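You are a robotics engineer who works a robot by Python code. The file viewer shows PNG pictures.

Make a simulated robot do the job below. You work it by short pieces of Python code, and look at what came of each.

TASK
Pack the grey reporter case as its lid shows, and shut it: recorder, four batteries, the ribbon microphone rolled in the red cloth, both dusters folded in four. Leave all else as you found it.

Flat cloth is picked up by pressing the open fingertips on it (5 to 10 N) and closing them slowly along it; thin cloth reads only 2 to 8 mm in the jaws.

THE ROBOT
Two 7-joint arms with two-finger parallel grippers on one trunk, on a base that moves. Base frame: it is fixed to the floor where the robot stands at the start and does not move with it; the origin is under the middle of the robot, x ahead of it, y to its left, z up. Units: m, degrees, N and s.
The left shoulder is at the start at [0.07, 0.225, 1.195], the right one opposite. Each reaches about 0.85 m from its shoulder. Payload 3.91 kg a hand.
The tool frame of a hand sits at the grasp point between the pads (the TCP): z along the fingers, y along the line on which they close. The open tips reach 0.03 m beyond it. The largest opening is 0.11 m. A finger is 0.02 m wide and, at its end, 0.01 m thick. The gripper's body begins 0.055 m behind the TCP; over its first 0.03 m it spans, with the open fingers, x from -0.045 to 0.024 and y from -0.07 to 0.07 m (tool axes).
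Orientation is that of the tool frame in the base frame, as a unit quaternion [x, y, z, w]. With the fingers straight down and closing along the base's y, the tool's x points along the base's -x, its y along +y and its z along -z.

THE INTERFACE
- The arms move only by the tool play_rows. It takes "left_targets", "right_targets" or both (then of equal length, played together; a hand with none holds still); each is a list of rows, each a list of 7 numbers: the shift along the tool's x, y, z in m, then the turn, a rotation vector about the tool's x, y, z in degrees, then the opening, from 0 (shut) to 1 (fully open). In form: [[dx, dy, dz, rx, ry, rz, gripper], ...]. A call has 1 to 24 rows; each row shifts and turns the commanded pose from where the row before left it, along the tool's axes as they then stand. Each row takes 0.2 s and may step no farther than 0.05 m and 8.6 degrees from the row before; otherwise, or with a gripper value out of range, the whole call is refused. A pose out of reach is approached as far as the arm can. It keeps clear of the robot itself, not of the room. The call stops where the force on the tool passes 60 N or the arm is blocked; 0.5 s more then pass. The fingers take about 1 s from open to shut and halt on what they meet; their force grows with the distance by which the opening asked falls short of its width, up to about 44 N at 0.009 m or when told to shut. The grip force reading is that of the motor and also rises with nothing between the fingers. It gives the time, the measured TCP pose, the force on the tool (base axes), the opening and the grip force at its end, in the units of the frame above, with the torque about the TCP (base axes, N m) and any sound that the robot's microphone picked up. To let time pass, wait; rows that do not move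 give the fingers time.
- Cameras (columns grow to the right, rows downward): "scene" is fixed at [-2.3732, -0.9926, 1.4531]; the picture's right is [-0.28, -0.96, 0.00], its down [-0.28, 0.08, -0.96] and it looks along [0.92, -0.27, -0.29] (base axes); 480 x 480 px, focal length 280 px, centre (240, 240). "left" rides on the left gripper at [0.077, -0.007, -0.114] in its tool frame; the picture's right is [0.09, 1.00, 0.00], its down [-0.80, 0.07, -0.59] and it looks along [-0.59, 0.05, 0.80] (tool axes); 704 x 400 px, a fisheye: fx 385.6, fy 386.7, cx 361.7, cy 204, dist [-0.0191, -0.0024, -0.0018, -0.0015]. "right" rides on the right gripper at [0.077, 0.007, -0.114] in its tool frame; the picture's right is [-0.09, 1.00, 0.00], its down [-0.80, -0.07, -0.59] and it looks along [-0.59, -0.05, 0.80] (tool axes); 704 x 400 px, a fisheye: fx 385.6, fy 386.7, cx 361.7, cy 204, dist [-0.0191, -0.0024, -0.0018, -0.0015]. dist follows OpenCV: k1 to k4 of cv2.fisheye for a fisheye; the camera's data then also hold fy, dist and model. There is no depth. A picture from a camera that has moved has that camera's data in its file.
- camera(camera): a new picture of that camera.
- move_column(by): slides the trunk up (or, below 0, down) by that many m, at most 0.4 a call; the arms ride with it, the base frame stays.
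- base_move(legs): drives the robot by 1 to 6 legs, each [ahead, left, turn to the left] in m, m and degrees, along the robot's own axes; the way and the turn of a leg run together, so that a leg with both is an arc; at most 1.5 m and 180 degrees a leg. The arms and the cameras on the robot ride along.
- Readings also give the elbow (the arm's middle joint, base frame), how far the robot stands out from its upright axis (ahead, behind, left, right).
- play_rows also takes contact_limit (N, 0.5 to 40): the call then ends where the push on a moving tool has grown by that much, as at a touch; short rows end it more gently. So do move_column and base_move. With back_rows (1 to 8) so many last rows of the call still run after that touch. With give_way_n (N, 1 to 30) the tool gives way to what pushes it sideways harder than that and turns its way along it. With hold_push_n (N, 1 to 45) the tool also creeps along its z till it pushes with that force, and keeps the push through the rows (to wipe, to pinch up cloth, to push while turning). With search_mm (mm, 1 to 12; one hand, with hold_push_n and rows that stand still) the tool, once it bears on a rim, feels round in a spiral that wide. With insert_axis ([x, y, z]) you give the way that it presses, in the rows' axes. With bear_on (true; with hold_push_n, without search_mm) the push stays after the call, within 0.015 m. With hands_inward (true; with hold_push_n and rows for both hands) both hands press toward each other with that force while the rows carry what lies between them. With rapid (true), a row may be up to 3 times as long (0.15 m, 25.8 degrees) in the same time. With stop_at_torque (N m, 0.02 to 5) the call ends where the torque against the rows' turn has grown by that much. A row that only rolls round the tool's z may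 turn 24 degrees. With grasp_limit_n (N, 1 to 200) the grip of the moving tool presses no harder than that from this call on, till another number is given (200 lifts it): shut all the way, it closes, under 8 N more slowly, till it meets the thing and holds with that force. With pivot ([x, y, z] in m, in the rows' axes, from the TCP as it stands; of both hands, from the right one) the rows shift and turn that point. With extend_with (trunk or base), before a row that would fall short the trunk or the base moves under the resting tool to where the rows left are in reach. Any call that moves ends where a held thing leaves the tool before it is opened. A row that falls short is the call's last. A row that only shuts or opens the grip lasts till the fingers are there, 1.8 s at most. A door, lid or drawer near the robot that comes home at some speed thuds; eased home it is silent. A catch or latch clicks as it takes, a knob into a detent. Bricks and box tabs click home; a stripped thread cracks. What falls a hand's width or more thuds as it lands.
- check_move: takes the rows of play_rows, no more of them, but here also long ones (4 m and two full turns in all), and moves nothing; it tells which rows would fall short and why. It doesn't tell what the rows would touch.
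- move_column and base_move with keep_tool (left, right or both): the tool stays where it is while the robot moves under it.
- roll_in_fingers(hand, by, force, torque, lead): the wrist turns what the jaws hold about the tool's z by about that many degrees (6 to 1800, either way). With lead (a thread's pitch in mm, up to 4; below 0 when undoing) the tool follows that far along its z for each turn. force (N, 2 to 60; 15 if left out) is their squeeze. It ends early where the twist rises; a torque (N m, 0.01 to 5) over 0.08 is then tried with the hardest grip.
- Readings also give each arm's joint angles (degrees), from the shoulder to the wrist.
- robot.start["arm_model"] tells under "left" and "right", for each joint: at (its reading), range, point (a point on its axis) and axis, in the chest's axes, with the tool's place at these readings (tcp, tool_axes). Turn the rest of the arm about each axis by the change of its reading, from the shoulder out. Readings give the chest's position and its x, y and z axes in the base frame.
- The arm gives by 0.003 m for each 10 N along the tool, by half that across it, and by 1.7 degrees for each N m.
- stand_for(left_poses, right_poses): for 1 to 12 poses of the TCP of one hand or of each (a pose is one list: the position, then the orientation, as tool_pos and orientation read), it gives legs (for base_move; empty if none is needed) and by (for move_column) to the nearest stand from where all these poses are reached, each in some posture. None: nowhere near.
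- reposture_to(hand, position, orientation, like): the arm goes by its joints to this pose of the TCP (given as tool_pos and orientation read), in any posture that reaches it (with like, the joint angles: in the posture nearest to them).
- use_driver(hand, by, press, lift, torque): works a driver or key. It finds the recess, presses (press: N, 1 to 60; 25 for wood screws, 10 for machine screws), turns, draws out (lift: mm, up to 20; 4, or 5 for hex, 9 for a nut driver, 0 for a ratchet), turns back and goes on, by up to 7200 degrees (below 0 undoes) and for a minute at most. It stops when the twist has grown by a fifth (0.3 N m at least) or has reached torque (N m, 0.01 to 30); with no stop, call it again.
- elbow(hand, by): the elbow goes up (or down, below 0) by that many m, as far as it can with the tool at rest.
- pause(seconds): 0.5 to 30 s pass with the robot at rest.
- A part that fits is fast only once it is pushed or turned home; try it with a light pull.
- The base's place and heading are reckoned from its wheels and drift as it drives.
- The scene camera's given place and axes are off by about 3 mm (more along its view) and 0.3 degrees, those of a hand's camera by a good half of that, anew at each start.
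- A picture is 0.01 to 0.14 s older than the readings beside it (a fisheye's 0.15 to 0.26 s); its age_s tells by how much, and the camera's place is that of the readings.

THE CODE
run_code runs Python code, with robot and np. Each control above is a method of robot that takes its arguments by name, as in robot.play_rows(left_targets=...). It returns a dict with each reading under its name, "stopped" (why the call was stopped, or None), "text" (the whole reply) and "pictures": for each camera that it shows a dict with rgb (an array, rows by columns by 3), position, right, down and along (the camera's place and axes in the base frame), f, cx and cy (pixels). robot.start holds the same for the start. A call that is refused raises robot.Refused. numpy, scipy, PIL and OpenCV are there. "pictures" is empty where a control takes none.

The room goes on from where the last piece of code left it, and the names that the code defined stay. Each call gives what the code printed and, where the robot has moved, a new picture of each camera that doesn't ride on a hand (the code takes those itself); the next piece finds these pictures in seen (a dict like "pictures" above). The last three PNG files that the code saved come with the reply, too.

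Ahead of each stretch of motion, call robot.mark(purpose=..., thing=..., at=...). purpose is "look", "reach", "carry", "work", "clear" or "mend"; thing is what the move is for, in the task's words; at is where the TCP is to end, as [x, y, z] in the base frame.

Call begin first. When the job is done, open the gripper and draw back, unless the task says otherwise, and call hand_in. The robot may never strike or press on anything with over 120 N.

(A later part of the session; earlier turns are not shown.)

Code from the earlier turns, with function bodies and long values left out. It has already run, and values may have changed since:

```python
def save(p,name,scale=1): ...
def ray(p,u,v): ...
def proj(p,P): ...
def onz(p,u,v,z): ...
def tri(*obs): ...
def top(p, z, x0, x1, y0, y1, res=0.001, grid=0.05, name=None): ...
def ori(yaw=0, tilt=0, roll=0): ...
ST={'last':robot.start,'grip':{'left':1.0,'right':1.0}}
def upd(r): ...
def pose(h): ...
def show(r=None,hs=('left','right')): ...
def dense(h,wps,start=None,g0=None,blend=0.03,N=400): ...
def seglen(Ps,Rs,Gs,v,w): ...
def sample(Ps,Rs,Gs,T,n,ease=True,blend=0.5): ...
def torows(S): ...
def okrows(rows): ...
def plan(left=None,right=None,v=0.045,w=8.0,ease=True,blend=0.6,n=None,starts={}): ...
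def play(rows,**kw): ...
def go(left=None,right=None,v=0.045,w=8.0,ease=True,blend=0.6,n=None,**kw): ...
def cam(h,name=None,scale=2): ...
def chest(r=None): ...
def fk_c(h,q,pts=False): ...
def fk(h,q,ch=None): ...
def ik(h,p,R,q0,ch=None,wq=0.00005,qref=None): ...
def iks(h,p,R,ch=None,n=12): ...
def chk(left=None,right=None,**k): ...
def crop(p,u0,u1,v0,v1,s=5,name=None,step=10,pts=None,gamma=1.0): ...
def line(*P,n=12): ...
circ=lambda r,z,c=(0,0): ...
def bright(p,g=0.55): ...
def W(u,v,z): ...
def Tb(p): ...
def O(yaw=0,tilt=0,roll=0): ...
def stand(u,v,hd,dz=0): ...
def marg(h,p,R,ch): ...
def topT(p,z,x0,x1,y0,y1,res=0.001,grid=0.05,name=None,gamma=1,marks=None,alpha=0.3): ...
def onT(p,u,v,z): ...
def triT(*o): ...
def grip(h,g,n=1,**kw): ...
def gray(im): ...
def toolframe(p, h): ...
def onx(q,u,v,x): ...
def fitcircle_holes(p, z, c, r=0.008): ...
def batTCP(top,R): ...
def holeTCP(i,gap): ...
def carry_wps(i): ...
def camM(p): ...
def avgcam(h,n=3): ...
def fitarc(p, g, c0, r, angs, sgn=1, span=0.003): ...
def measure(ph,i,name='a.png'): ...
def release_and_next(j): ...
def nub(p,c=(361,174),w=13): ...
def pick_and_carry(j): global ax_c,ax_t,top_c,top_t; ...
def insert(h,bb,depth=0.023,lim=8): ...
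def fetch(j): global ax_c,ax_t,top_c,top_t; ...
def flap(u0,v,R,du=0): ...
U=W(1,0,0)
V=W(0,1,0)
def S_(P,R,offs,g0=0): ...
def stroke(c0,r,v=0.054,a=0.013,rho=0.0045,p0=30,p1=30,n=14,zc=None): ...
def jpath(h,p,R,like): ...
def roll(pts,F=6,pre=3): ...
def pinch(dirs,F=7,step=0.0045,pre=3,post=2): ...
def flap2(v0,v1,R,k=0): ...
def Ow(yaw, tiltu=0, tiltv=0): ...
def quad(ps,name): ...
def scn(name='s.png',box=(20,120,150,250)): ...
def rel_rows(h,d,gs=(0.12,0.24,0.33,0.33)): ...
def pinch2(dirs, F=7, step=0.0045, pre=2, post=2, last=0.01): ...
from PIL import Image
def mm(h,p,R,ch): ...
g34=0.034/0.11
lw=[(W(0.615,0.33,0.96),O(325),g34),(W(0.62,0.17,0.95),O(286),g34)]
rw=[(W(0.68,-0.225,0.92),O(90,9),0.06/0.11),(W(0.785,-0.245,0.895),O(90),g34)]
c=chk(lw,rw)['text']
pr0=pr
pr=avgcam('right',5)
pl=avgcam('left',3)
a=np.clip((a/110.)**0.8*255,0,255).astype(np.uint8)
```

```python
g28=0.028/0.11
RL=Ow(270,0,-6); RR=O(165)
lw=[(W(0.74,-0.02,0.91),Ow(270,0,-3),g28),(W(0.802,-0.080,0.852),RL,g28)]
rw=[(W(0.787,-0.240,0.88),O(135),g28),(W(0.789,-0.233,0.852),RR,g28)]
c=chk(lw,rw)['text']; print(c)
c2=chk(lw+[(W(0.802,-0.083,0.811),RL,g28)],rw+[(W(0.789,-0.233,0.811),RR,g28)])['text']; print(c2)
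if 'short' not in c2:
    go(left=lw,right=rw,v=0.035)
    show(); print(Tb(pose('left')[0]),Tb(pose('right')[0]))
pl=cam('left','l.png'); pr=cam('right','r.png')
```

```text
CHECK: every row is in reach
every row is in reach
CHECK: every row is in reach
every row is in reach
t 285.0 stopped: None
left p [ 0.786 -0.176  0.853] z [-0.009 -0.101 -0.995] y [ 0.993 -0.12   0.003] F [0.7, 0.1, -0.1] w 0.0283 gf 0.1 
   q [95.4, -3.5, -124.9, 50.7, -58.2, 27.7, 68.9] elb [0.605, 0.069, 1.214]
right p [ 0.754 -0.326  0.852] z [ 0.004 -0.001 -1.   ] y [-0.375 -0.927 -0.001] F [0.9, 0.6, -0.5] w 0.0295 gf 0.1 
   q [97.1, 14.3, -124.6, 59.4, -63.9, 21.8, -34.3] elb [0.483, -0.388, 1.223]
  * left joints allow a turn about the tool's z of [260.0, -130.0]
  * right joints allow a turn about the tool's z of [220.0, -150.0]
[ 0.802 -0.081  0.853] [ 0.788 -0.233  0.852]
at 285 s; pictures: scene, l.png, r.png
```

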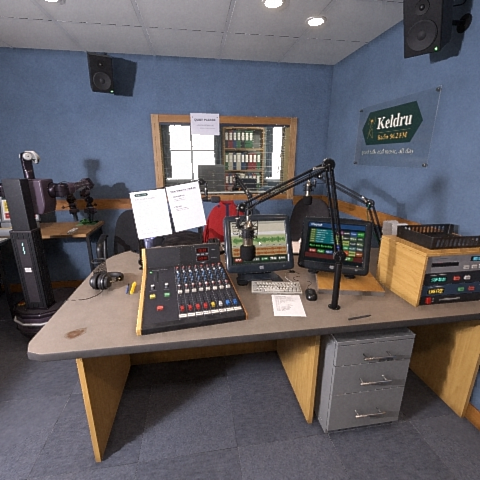

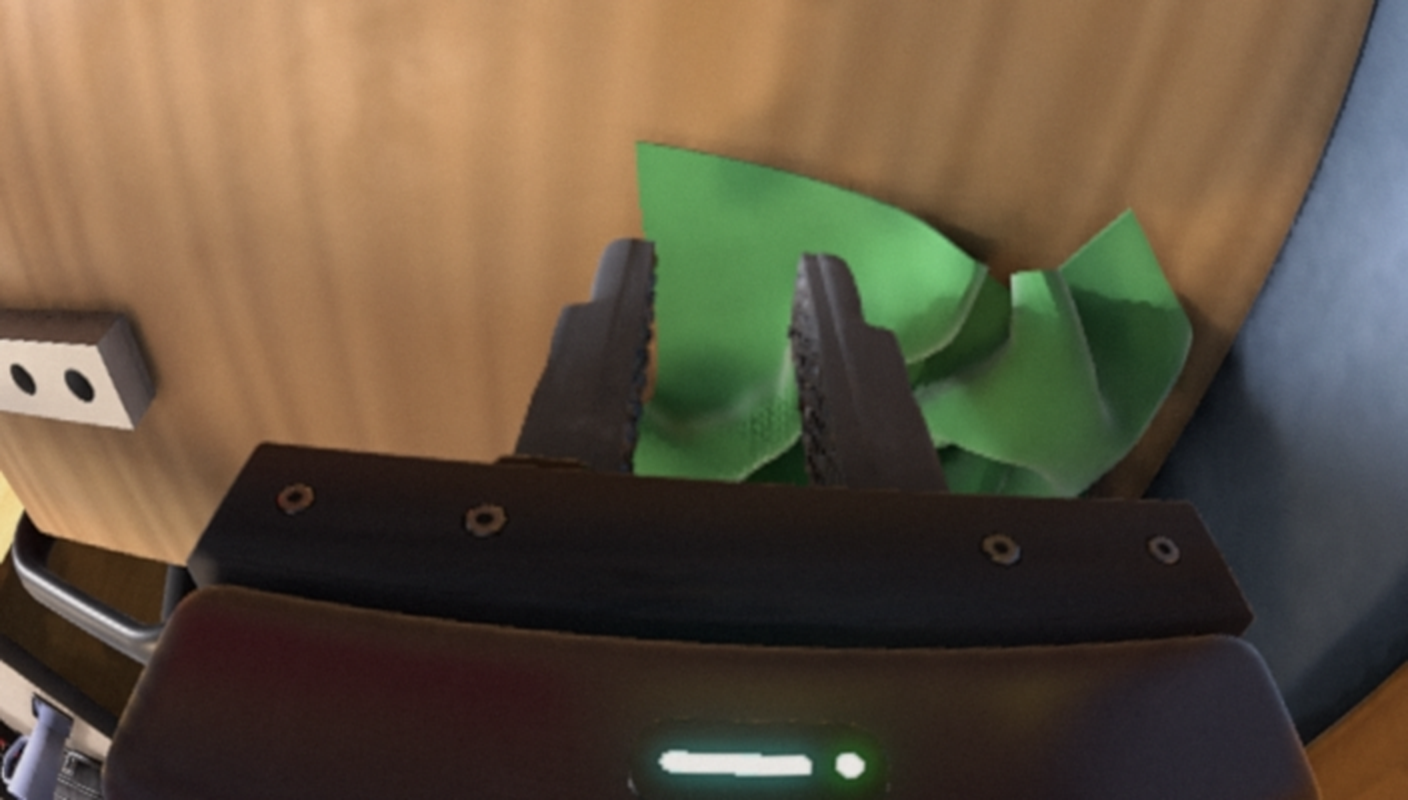

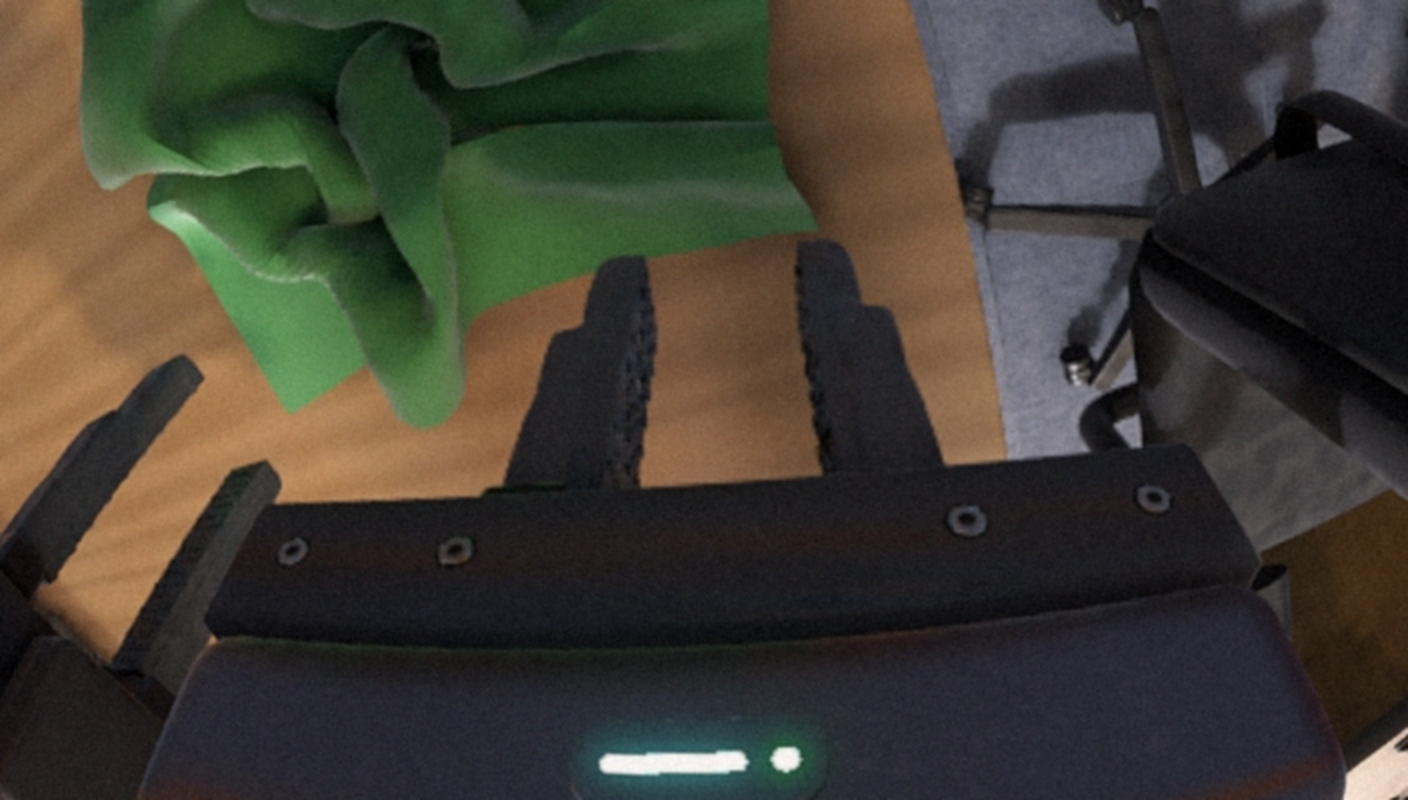

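```python
for px in [(637,141),(780,170),(900,210),(655,330)]:
    print('L',px,onT(pl,px[0]/2,px[1]/2,0.782))
for px in [(818,230),(650,255),(475,320),(291,413)]:
    print('R',px,onT(pr,px[0]/2,px[1]/2,0.782))
print('right corner',triT((pr,409,115),(pr0,370,69)))
print('crest',triT((pr,387,61),(pr0,313,83.5)))
print('left corner',triT((pr,145.5,206.5),(pl,318.5,70.5)))
```

```text
L (637, 141) [ 0.779 -0.068  0.782]
L (780, 170) [ 0.815 -0.073  0.782]
L (900, 210) [ 0.848 -0.08   0.782]
L (655, 330) [ 0.786 -0.126  0.782]
R (818, 230) [ 0.778 -0.256  0.782]
R (650, 255) [ 0.786 -0.212  0.782]
R (475, 320) [ 0.786 -0.157  0.782]
R (291, 413) [ 0.78  -0.075  0.782]
right corner (array([ 0.778, -0.257,  0.781]), [0.0006, 0.0006])
crest (array([ 0.812, -0.255,  0.792]), [0.0001, 0.0001])
left corner (array([ 0.779, -0.07 ,  0.777]), [0.0002, 0.0002])
at 285 s; pictures: none, as the robot has not moved
```

```python
go(left=[(W(0.802,-0.082,0.8140),RL,g28)],right=[(W(0.7895,-0.233,0.8135),RR,g28)],v=0.02)
yR=RR.apply([0,1,0]); dR=-yR if yR@V<0 else yR
pinch2({'left':U,'right':dR},F=7,pre=3,post=3)
show(); print(Tb(pose('left')[0]),Tb(pose('right')[0]))
pl=cam('left','l.png'); pr=cam('right','r.png')
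```

```text
t 289.0 stopped: None
left p [ 0.798 -0.181  0.812] z [-0.016 -0.105 -0.994] y [ 0.993 -0.119 -0.004] F [-2.8, -1.4, 7.9] w 0.0019 gf 7.7 
   q [88.0, -9.8, -130.2, 36.3, -55.6, 32.4, 65.4] elb [0.592, 0.04, 1.174]
right p [ 0.759 -0.316  0.811] z [-0.003 -0.004 -1.   ] y [-0.375 -0.927  0.004] F [-0.6, -1.7, 6.6] w 0.0026 gf 15.2 
   q [91.2, 9.5, -126.0, 51.4, -61.4, 22.3, -35.2] elb [0.493, -0.366, 1.192]
  * left_mean force [-3.27, 0.19, 7.02]
  * right_mean force [-1.09, -2.03, 6.74]
  * left joints allow a turn about the tool's z of [250.0, -130.0]
  * right joints allow a turn about the tool's z of [230.0, -150.0]
[ 0.814 -0.084  0.812] [ 0.792 -0.222  0.812]
at 289 s; pictures: scene, l.png, r.png
```

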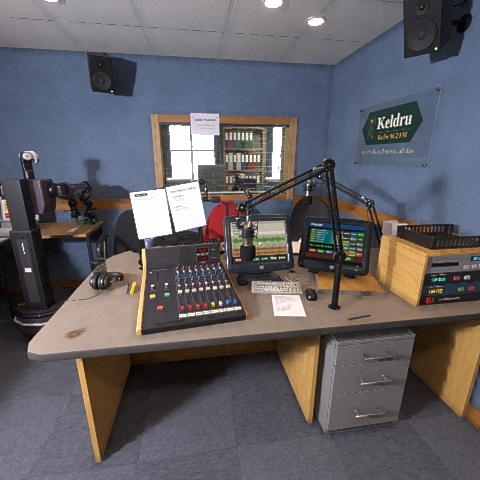

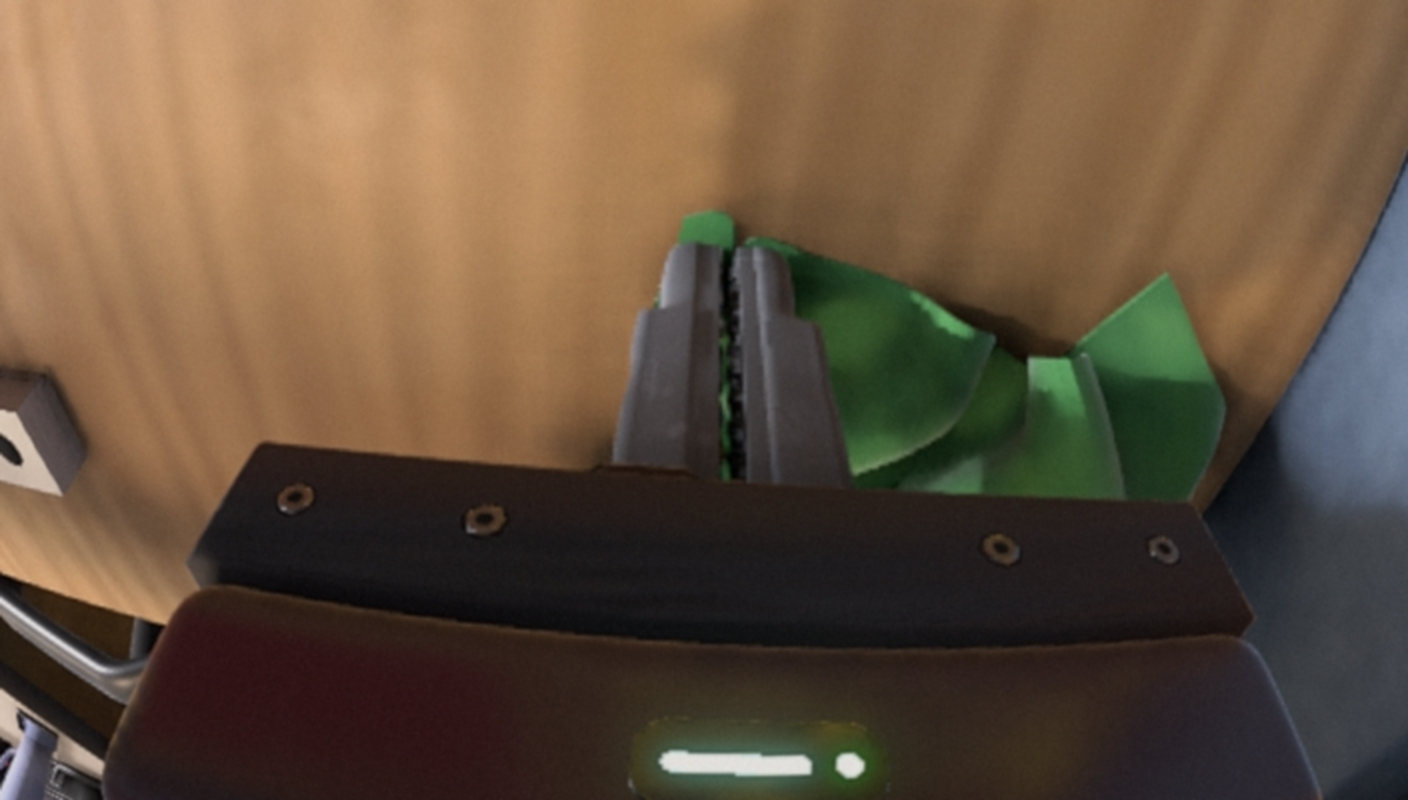

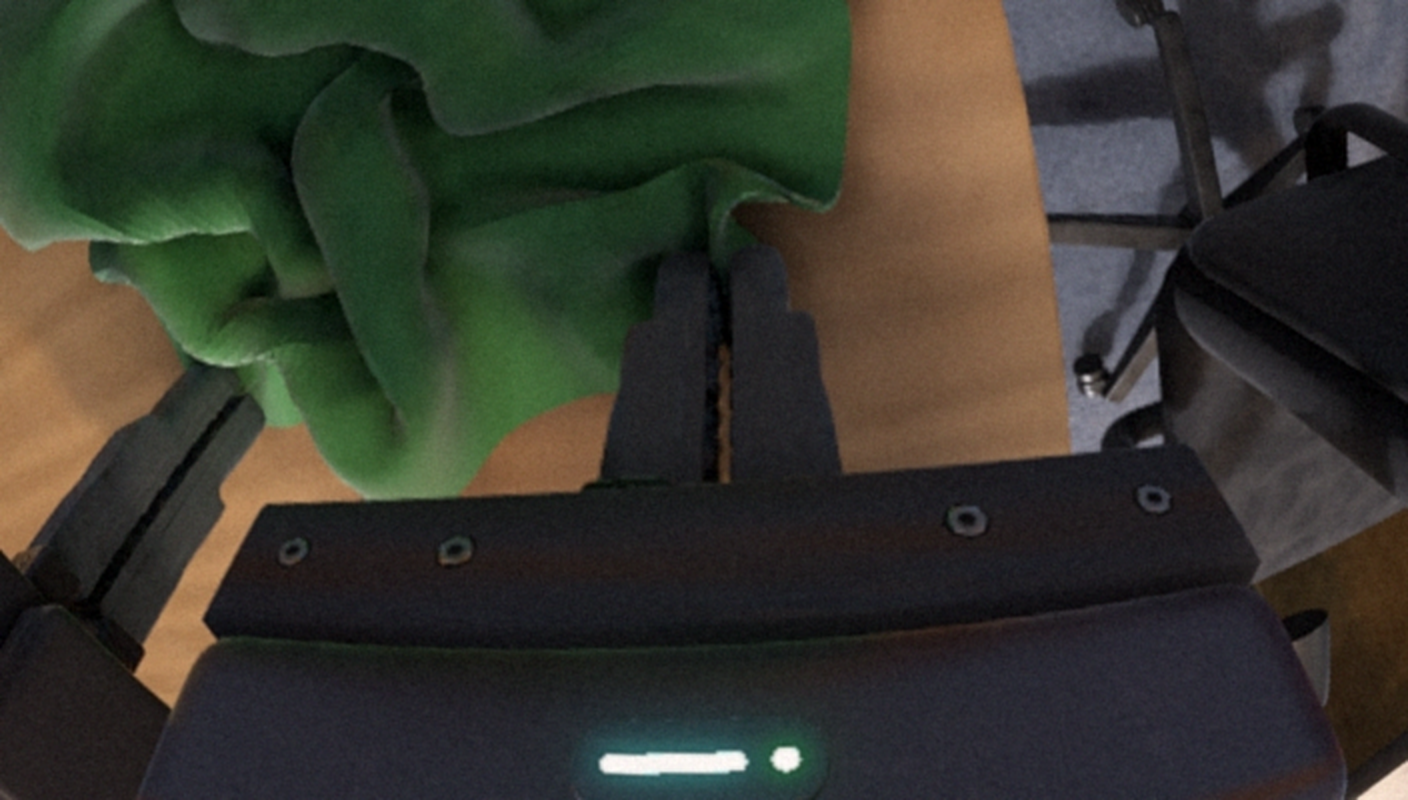

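```python
robot.mark(purpose='work',thing='green duster (hang it out by two corners)',at=list(W(0.62,0.13,1.09)))
lw=[(W(0.805,-0.078,0.87),RL,0),(W(0.73,-0.025,0.99),Ow(263,0,-3),0),(W(0.640,0.014,1.085),O(254.5),0)]
rw=[(W(0.783,-0.228,0.875),RR,0),(W(0.695,-0.197,1.00),O(162),0),(W(0.591,-0.164,1.10),O(159.5),0)]
c=chk(lw,rw)['text']; print(c)
if 'short' not in c:
    go(left=lw,right=rw,v=0.03)
    show(); print(Tb(pose('left')[0]),Tb(pose('right')[0]))
    if ST['last']['stopped'] is None and ST['last']['left_gripper_width']>0.001 and ST['last']['right_gripper_width']>0.001:
        upd(robot.base_move(legs=[[0,0,15.5]],contact_limit=15))
        show(); print(ST['last']['robot x, y, heading'],Tb(pose('left')[0]),Tb(pose('right')[0]))
pl=cam('left','l.png'); pr=cam('right','r.png'); s=scn()
```

```text
CHECK: every row is in reach
every row is in reach
STOPPED stopped in row 3 (left hand): the held thing left the tool; the commanded pose is now the measured one
t 290.1 stopped: stopped in row 3 (left hand): the held thing left the tool; the commanded pose is now the measured one
left p [ 0.791 -0.174  0.853] z [-0.014 -0.105 -0.994] y [ 0.992 -0.127 -0.   ] F [2.4, -0.5, -1.4] w 0.0 gf 0.0 
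   q [94.6, -3.4, -124.1, 49.0, -59.3, 27.7, 66.6] elb [0.606, 0.069, 1.21]
right p [ 0.752 -0.318  0.858] z [-0.006  0.001 -1.   ] y [-0.375 -0.927  0.001] F [-0.4, -0.4, 0.9] w 0.0024 gf 15.0 
   q [97.4, 14.2, -123.3, 60.3, -65.4, 21.3, -33.9] elb [0.483, -0.388, 1.225]
  * left joints allow a turn about the tool's z of [260.0, -130.0]
  * right joints allow a turn about the tool's z of [220.0, -150.0]
  * stopped in row 3 (left hand) the held thing left the tool; the commanded pose is now the measured one
[ 0.806 -0.077  0.853] [ 0.785 -0.225  0.858]
at 290 s; pictures: scene, l.png, r.png, s.png
```

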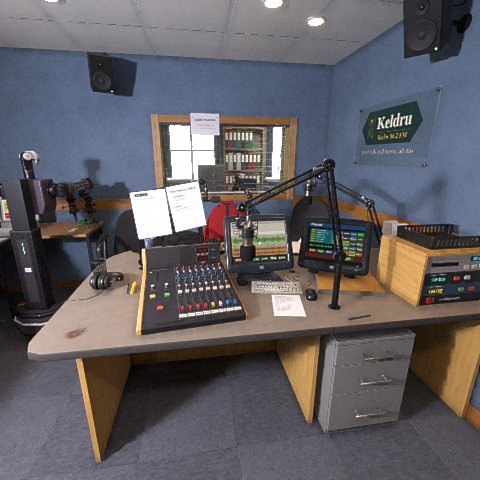

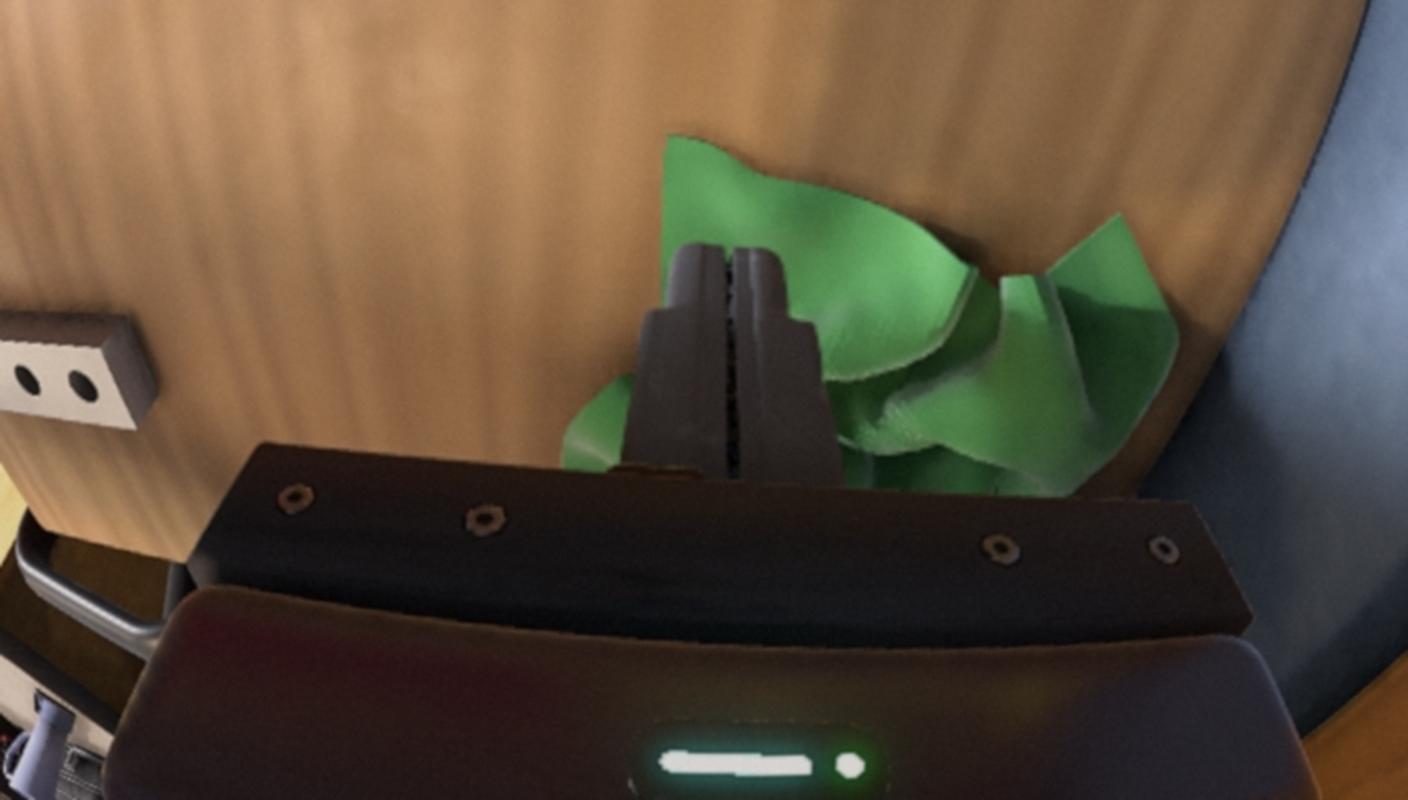

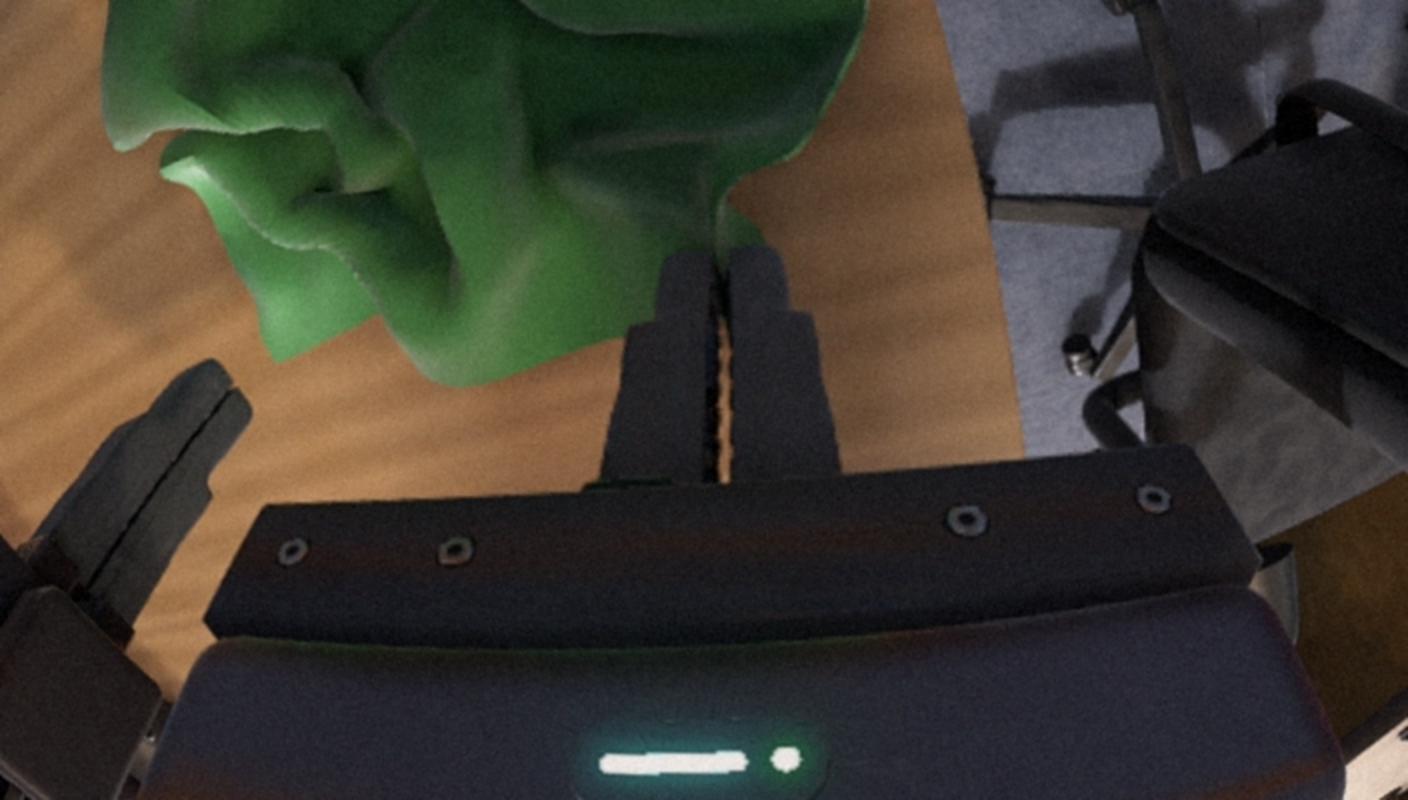

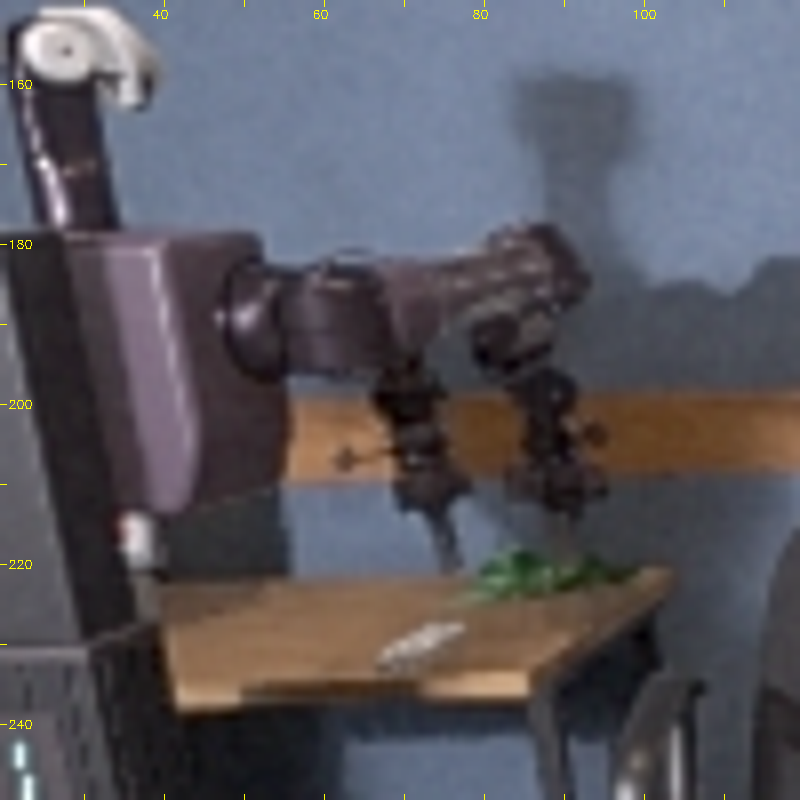

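```python
for px in [(667,136),(760,172),(880,205),(663,300)]:
    print('L',px,onT(pl,px[0]/2,px[1]/2,0.782))
print('left corner',triT((pr,138,181),(pl,333.5,68)))
topT(pl,0.783,0.76,0.90,-0.16,-0.03,res=0.0002,grid=0.01,name='t.png',gamma=0.8)
topT(pr,0.783,0.76,0.90,-0.16,-0.03,res=0.0002,grid=0.01,name='t2.png',gamma=0.8)
```

```text
L (667, 136) [ 0.791 -0.062  0.782]
L (760, 172) [ 0.814 -0.07   0.782]
L (880, 205) [ 0.846 -0.076  0.782]
L (663, 300) [ 0.792 -0.111  0.782]
left corner (array([ 0.791, -0.065,  0.776]), [0.0006, 0.0006])
at 290 s; pictures: t.png, t2.png
```

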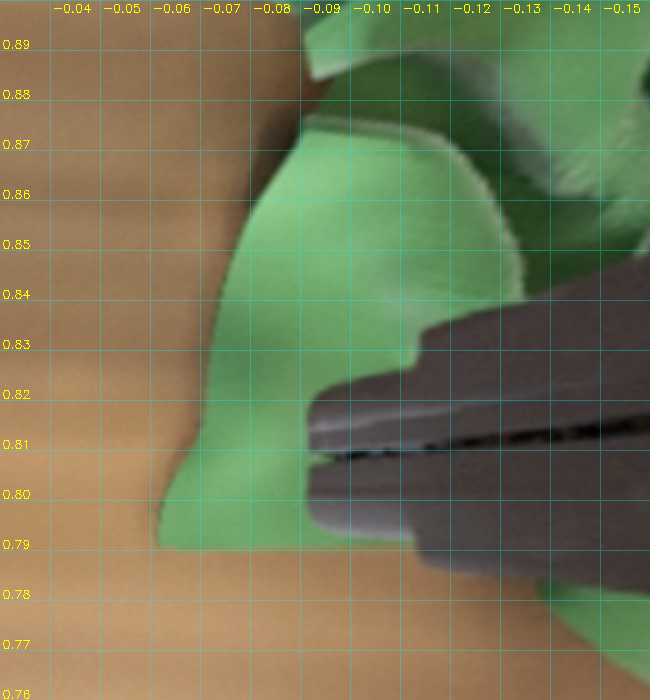

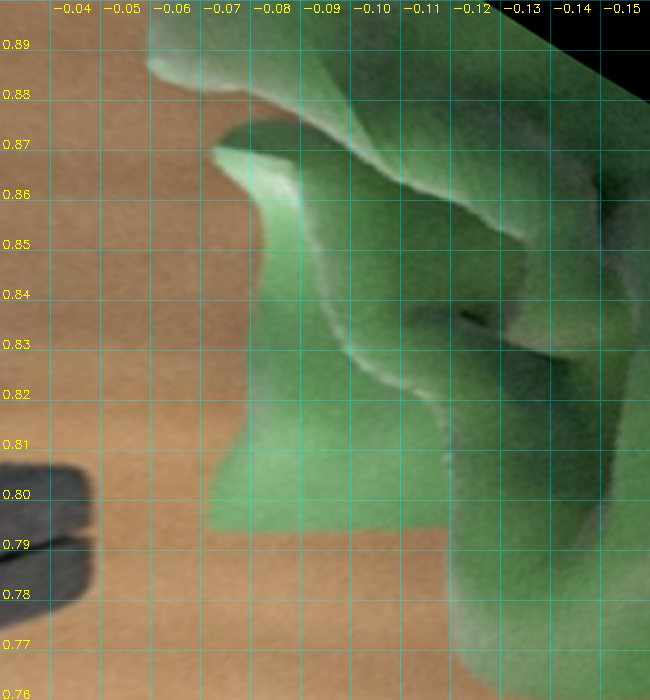

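```python
g36=0.036/0.11
for tv in (0,-2,-4,-6):
    RL=Ow(270,0,tv)
    lw=[(W(0.815,-0.083,0.842),RL,g36),(W(0.821,-0.0865,0.825),RL,g36),(W(0.821,-0.0865,0.809),RL,g36)]
    c=chk(lw)['text']; print(tv,c[:300])
    if 'short' not in c: break
robot.mark(purpose='mend',thing='green duster (left corner, slipped out)',at=list(W(0.821,-0.0865,0.812)))
go(left=[(W(0.815,-0.083,0.845),RL,g36)],n=3)
go(left=[(W(0.821,-0.0865,0.828),RL,g36),(W(0.821,-0.0865,0.8135),RL,g36)],v=0.012)
show(hs=['left'])
pinch2({'left':None},F=9,step=0.0035,pre=3,post=3,last=0.009)
show(); print(Tb(pose('left')[0]),Tb(pose('right')[0]))
pl=cam('left','l.png'); pr=cam('right','r.png')
```

```text
CHECK: every row is in reach
0 every row is in reach
t 293.4 stopped: None
left p [ 0.804 -0.184  0.813] z [-0.001  0.001 -1.   ] y [ 0.993 -0.121 -0.001] F [2.3, -0.2, -0.8] w 0.0355 gf 0.1 
   q [84.0, -20.7, -145.3, 21.0, -57.7, 44.9, 65.9] elb [0.561, -0.004, 1.152]
  * left joints allow a turn about the tool's z of [0.0, -100.0]
t 294.0 stopped: None
left p [ 0.804 -0.184  0.812] z [ 0.003 -0.    -1.   ] y [ 0.993 -0.121  0.003] F [4.6, -1.2, 6.7] w 0.0355 gf 0.1 
   q [83.8, -20.6, -145.0, 21.0, -57.5, 44.4, 65.9] elb [0.561, -0.004, 1.152]
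right p [ 0.751 -0.318  0.859] z [-0.004 -0.001 -1.   ] y [-0.375 -0.927  0.003] F [-0.3, -0.4, 0.7] w 0.0024 gf 14.6 
   q [97.4, 14.3, -123.3, 60.4, -65.4, 21.3, -33.9] elb [0.483, -0.388, 1.225]
  * left hand out of reach, approached as far as the arm can row 2 (row 2: joint 3 at its end (1 is at the shoulder); short by 0.0 m and 0.0 degrees)
  * left joints allow a turn about the tool's z of [0.0, 0.0]
[ 0.82  -0.086  0.812] [ 0.784 -0.226  0.859]
at 294 s; pictures: scene, l.png, r.png
```

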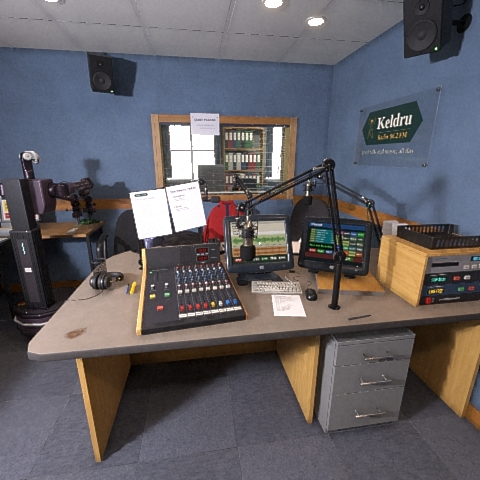

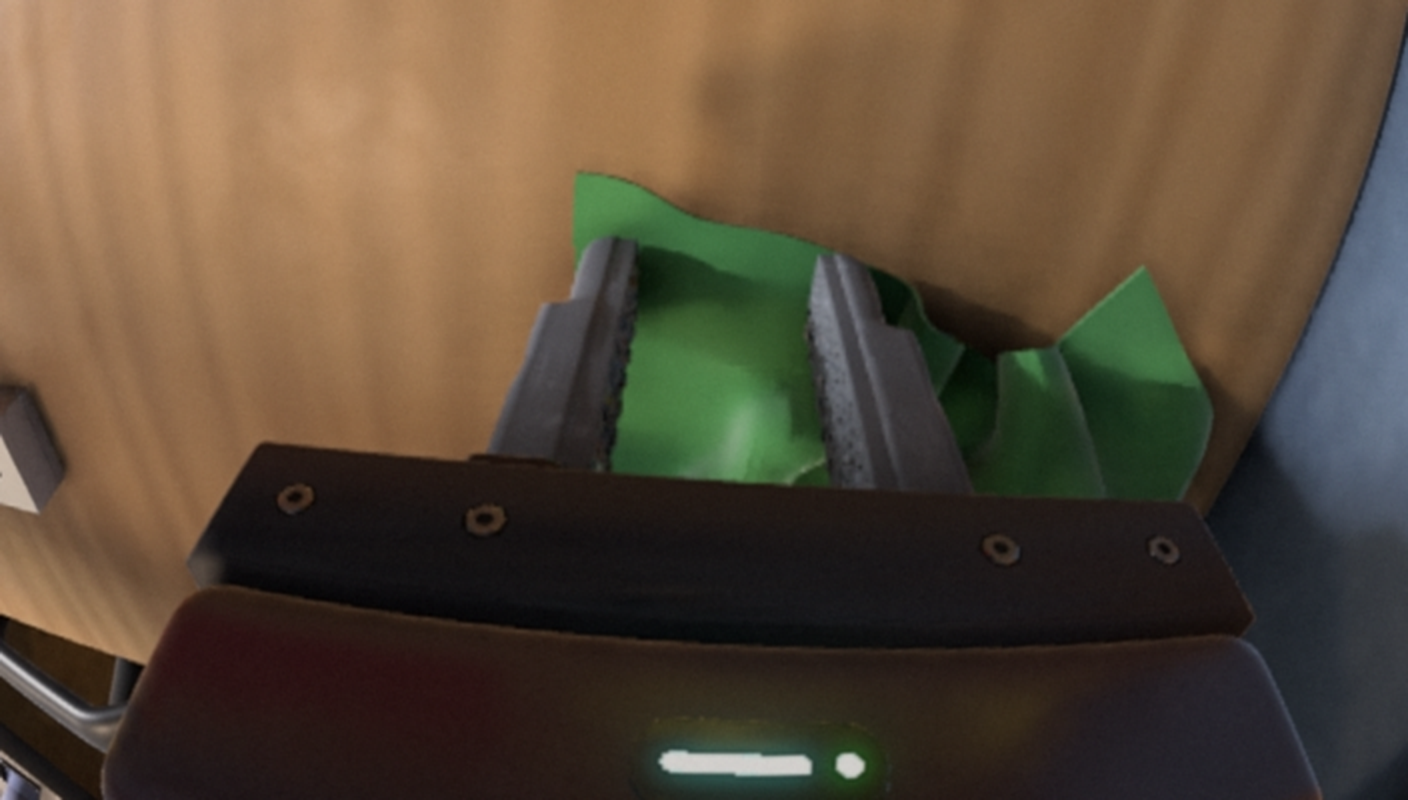

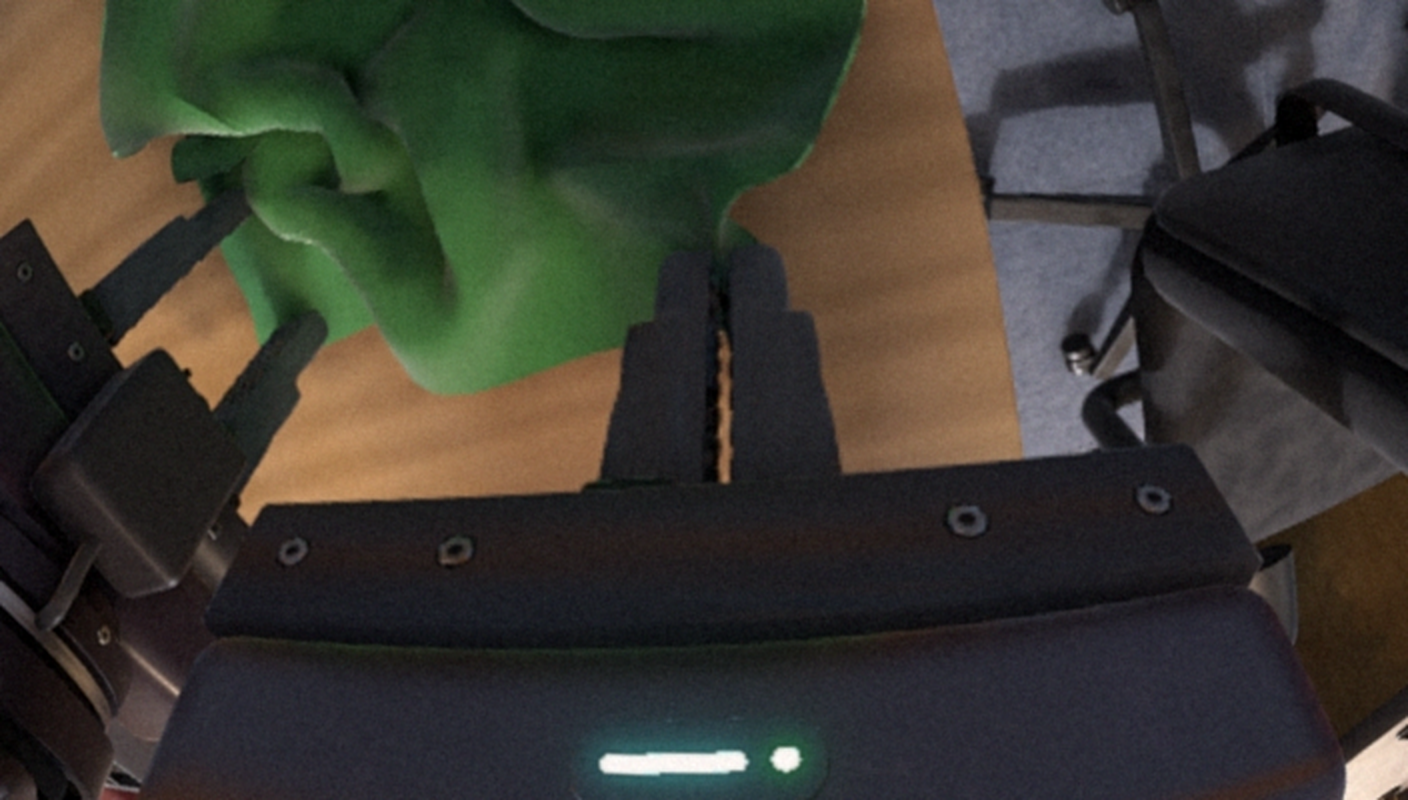

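```python
pinch2({'left':-U},F=8,step=0.0035,pre=0,post=3,last=0.009)
show(); print(Tb(pose('left')[0]),Tb(pose('right')[0]))
pl=cam('left','l.png'); pr=cam('right','r.png')
```

```text
t 296.6 stopped: None
left p [ 0.789 -0.182  0.812] z [ 0.001  0.001 -1.   ] y [ 0.993 -0.116  0.001] F [4.2, -1.8, 7.3] w 0.0024 gf 19.2 
   q [86.6, -16.1, -134.1, 30.1, -61.6, 33.8, 64.3] elb [0.575, 0.013, 1.167]
right p [ 0.751 -0.318  0.858] z [-0.006  0.001 -1.   ] y [-0.373 -0.928  0.001] F [0.1, 0.4, 0.4] w 0.0024 gf 15.1 
   q [97.4, 14.1, -123.3, 60.2, -65.5, 21.4, -34.0] elb [0.483, -0.387, 1.225]
  * left_mean force [4.2, -1.81, 7.47]
  * right_mean force [-0.06, 0.36, 0.45]
  * left joints allow a turn about the tool's z of [250.0, -40.0]
[ 0.806 -0.086  0.812] [ 0.784 -0.225  0.858]
at 297 s; pictures: scene, l.png, r.png
```

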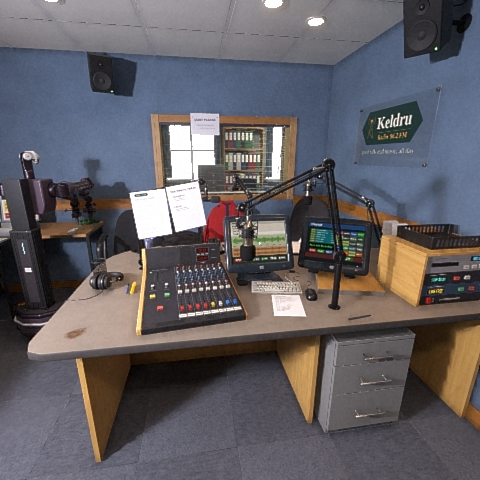

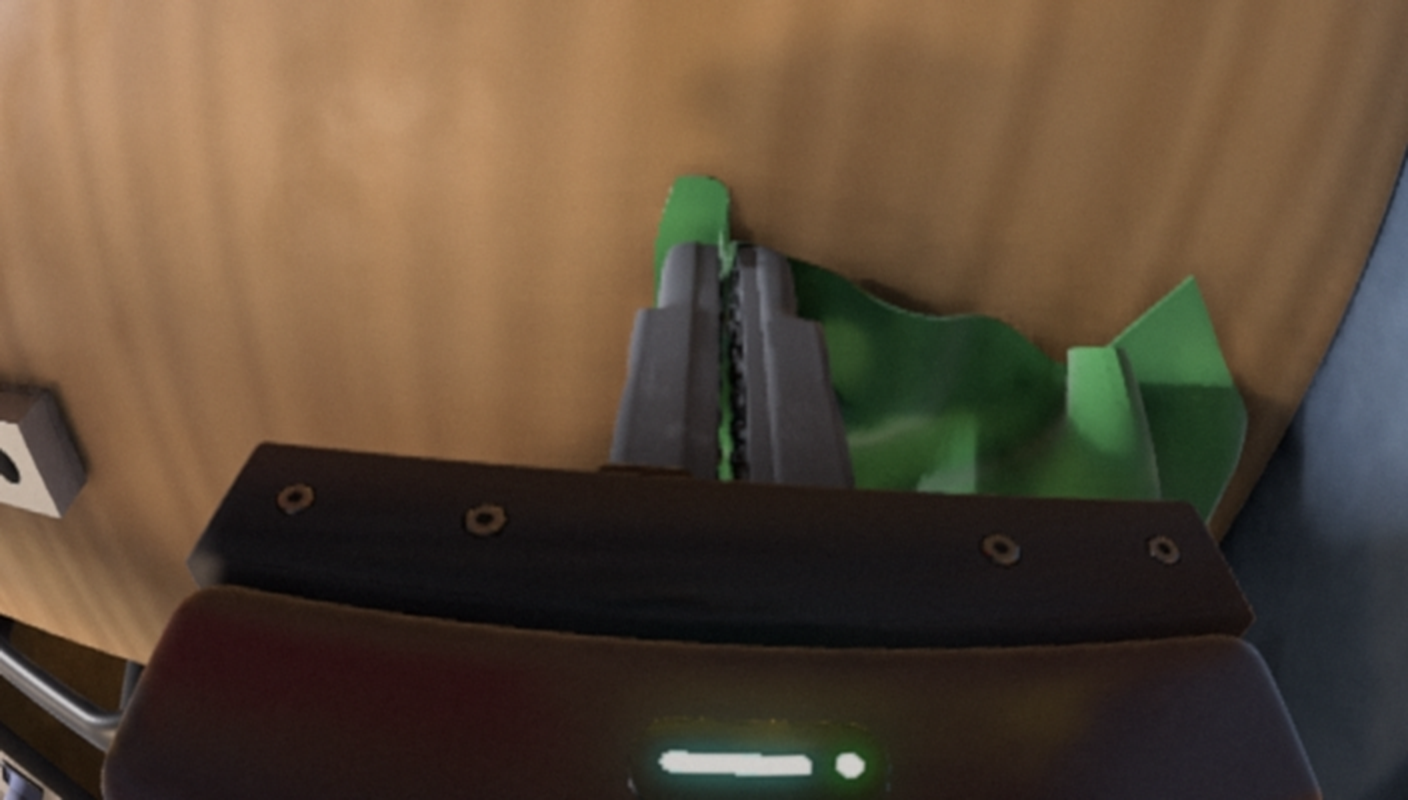

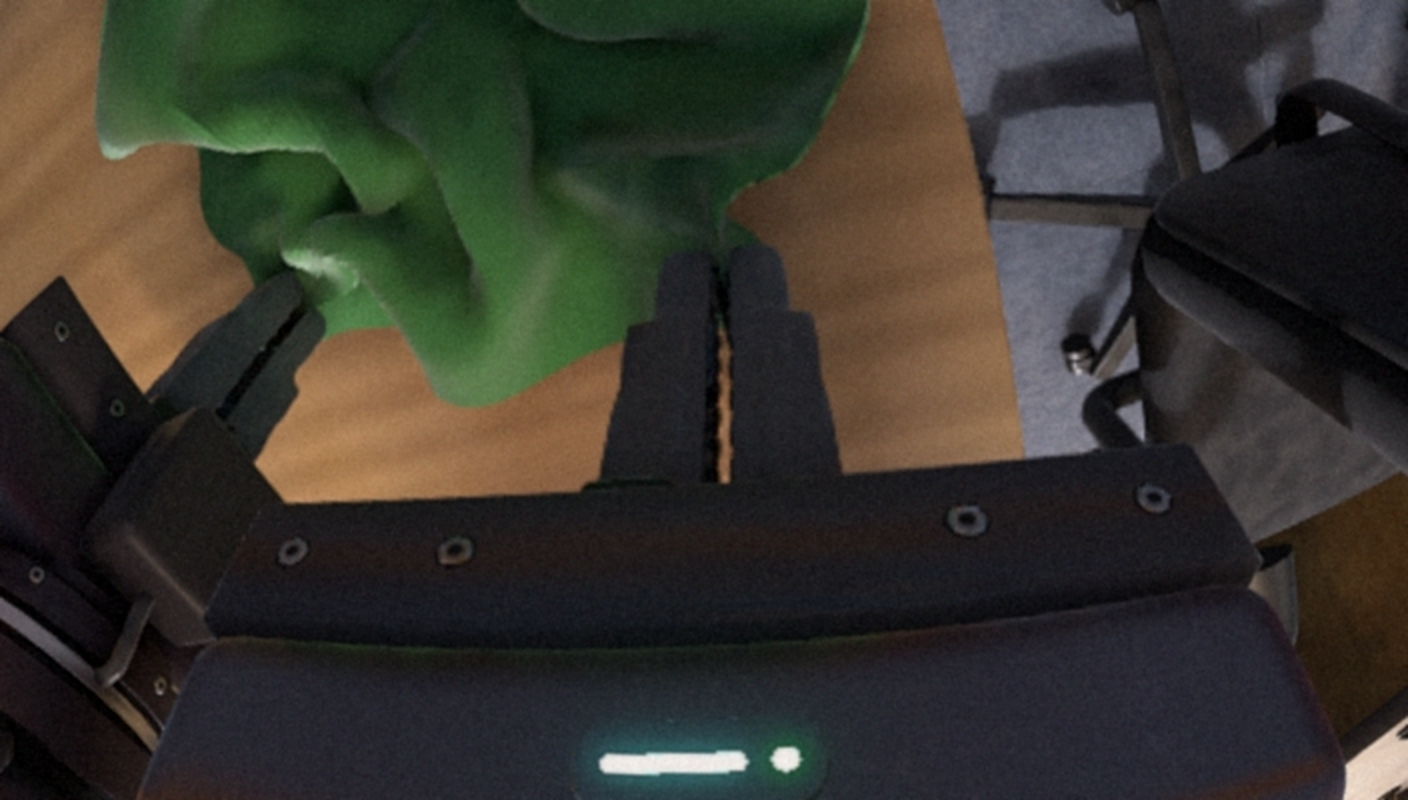

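```python
robot.mark(purpose='work',thing='green duster (hang it out by two corners)',at=list(W(0.62,0.13,1.08)))
lw=[(W(0.797,-0.078,0.862),O(270),0),(W(0.73,-0.028,0.975),Ow(263,0,0),0),(W(0.640,0.014,1.08),O(254.5),0)]
rw=[(W(0.777,-0.226,0.89),RR,0),(W(0.695,-0.197,1.00),O(162),0),(W(0.591,-0.164,1.10),O(159.5),0)]
c=chk(lw,rw)['text']; print(c)
if 'short' not in c:
    go(left=lw,right=rw,v=0.027)
    show(); print(Tb(pose('left')[0]),Tb(pose('right')[0]))
    if ST['last']['stopped'] is None and ST['last']['left_gripper_width']>0.001 and ST['last']['right_gripper_width']>0.001:
        upd(robot.base_move(legs=[[0,0,15.5]],contact_limit=15))
        show(); print(ST['last']['robot x, y, heading'],Tb(pose('left')[0]),Tb(pose('right')[0]))
pl=cam('left','l.png'); pr=cam('right','r.png'); s=scn()
```

```text
CHECK: every row is in reach
every row is in reach
t 300.6 stopped: None
left p [ 0.635 -0.061  1.075] z [-0.004 -0.005 -1.   ] y [ 0.924 -0.382 -0.002] F [-0.7, -0.8, -3.7] w 0.0024 gf 19.5 
   q [134.0, 23.4, -114.5, 109.0, -71.5, 35.9, 74.8] elb [0.554, 0.224, 1.388]
right p [ 0.567 -0.233  1.099] z [ 0.     0.002 -1.   ] y [-0.464 -0.886 -0.002] F [0.5, 0.0, -0.4] w 0.0024 gf 14.9 
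   q [142.6, 30.2, -118.2, 116.3, -71.2, 40.0, 4.6] elb [0.343, -0.432, 1.405]
  * left joints allow a turn about the tool's z of [260.0, -100.0]
  * right joints allow a turn about the tool's z of [170.0, -190.0]
[0.638 0.016 1.075] [ 0.591 -0.164  1.099]
t 303.3 stopped: None
left p [0.631 0.054 1.076] z [-0.003 -0.005 -1.   ] y [ 0.992 -0.128 -0.002] F [-0.6, -1.5, -3.8] w 0.0024 gf 19.2 
   q [134.0, 23.4, -114.5, 108.9, -71.5, 35.9, 74.7] elb [0.477, 0.308, 1.388]
right p [ 0.608 -0.13   1.099] z [ 0. -0. -1.] y [-0.217 -0.976  0.   ] F [0.5, 0.3, -0.4] w 0.0024 gf 14.9 
   q [142.7, 30.2, -118.1, 116.4, -71.2, 40.0, 4.8] elb [0.446, -0.381, 1.405]
[0.203, -0.0219, 0.5] [0.62  0.129 1.076] [ 0.62  -0.056  1.099]
at 303 s; pictures: scene, l.png, r.png, s.png
```

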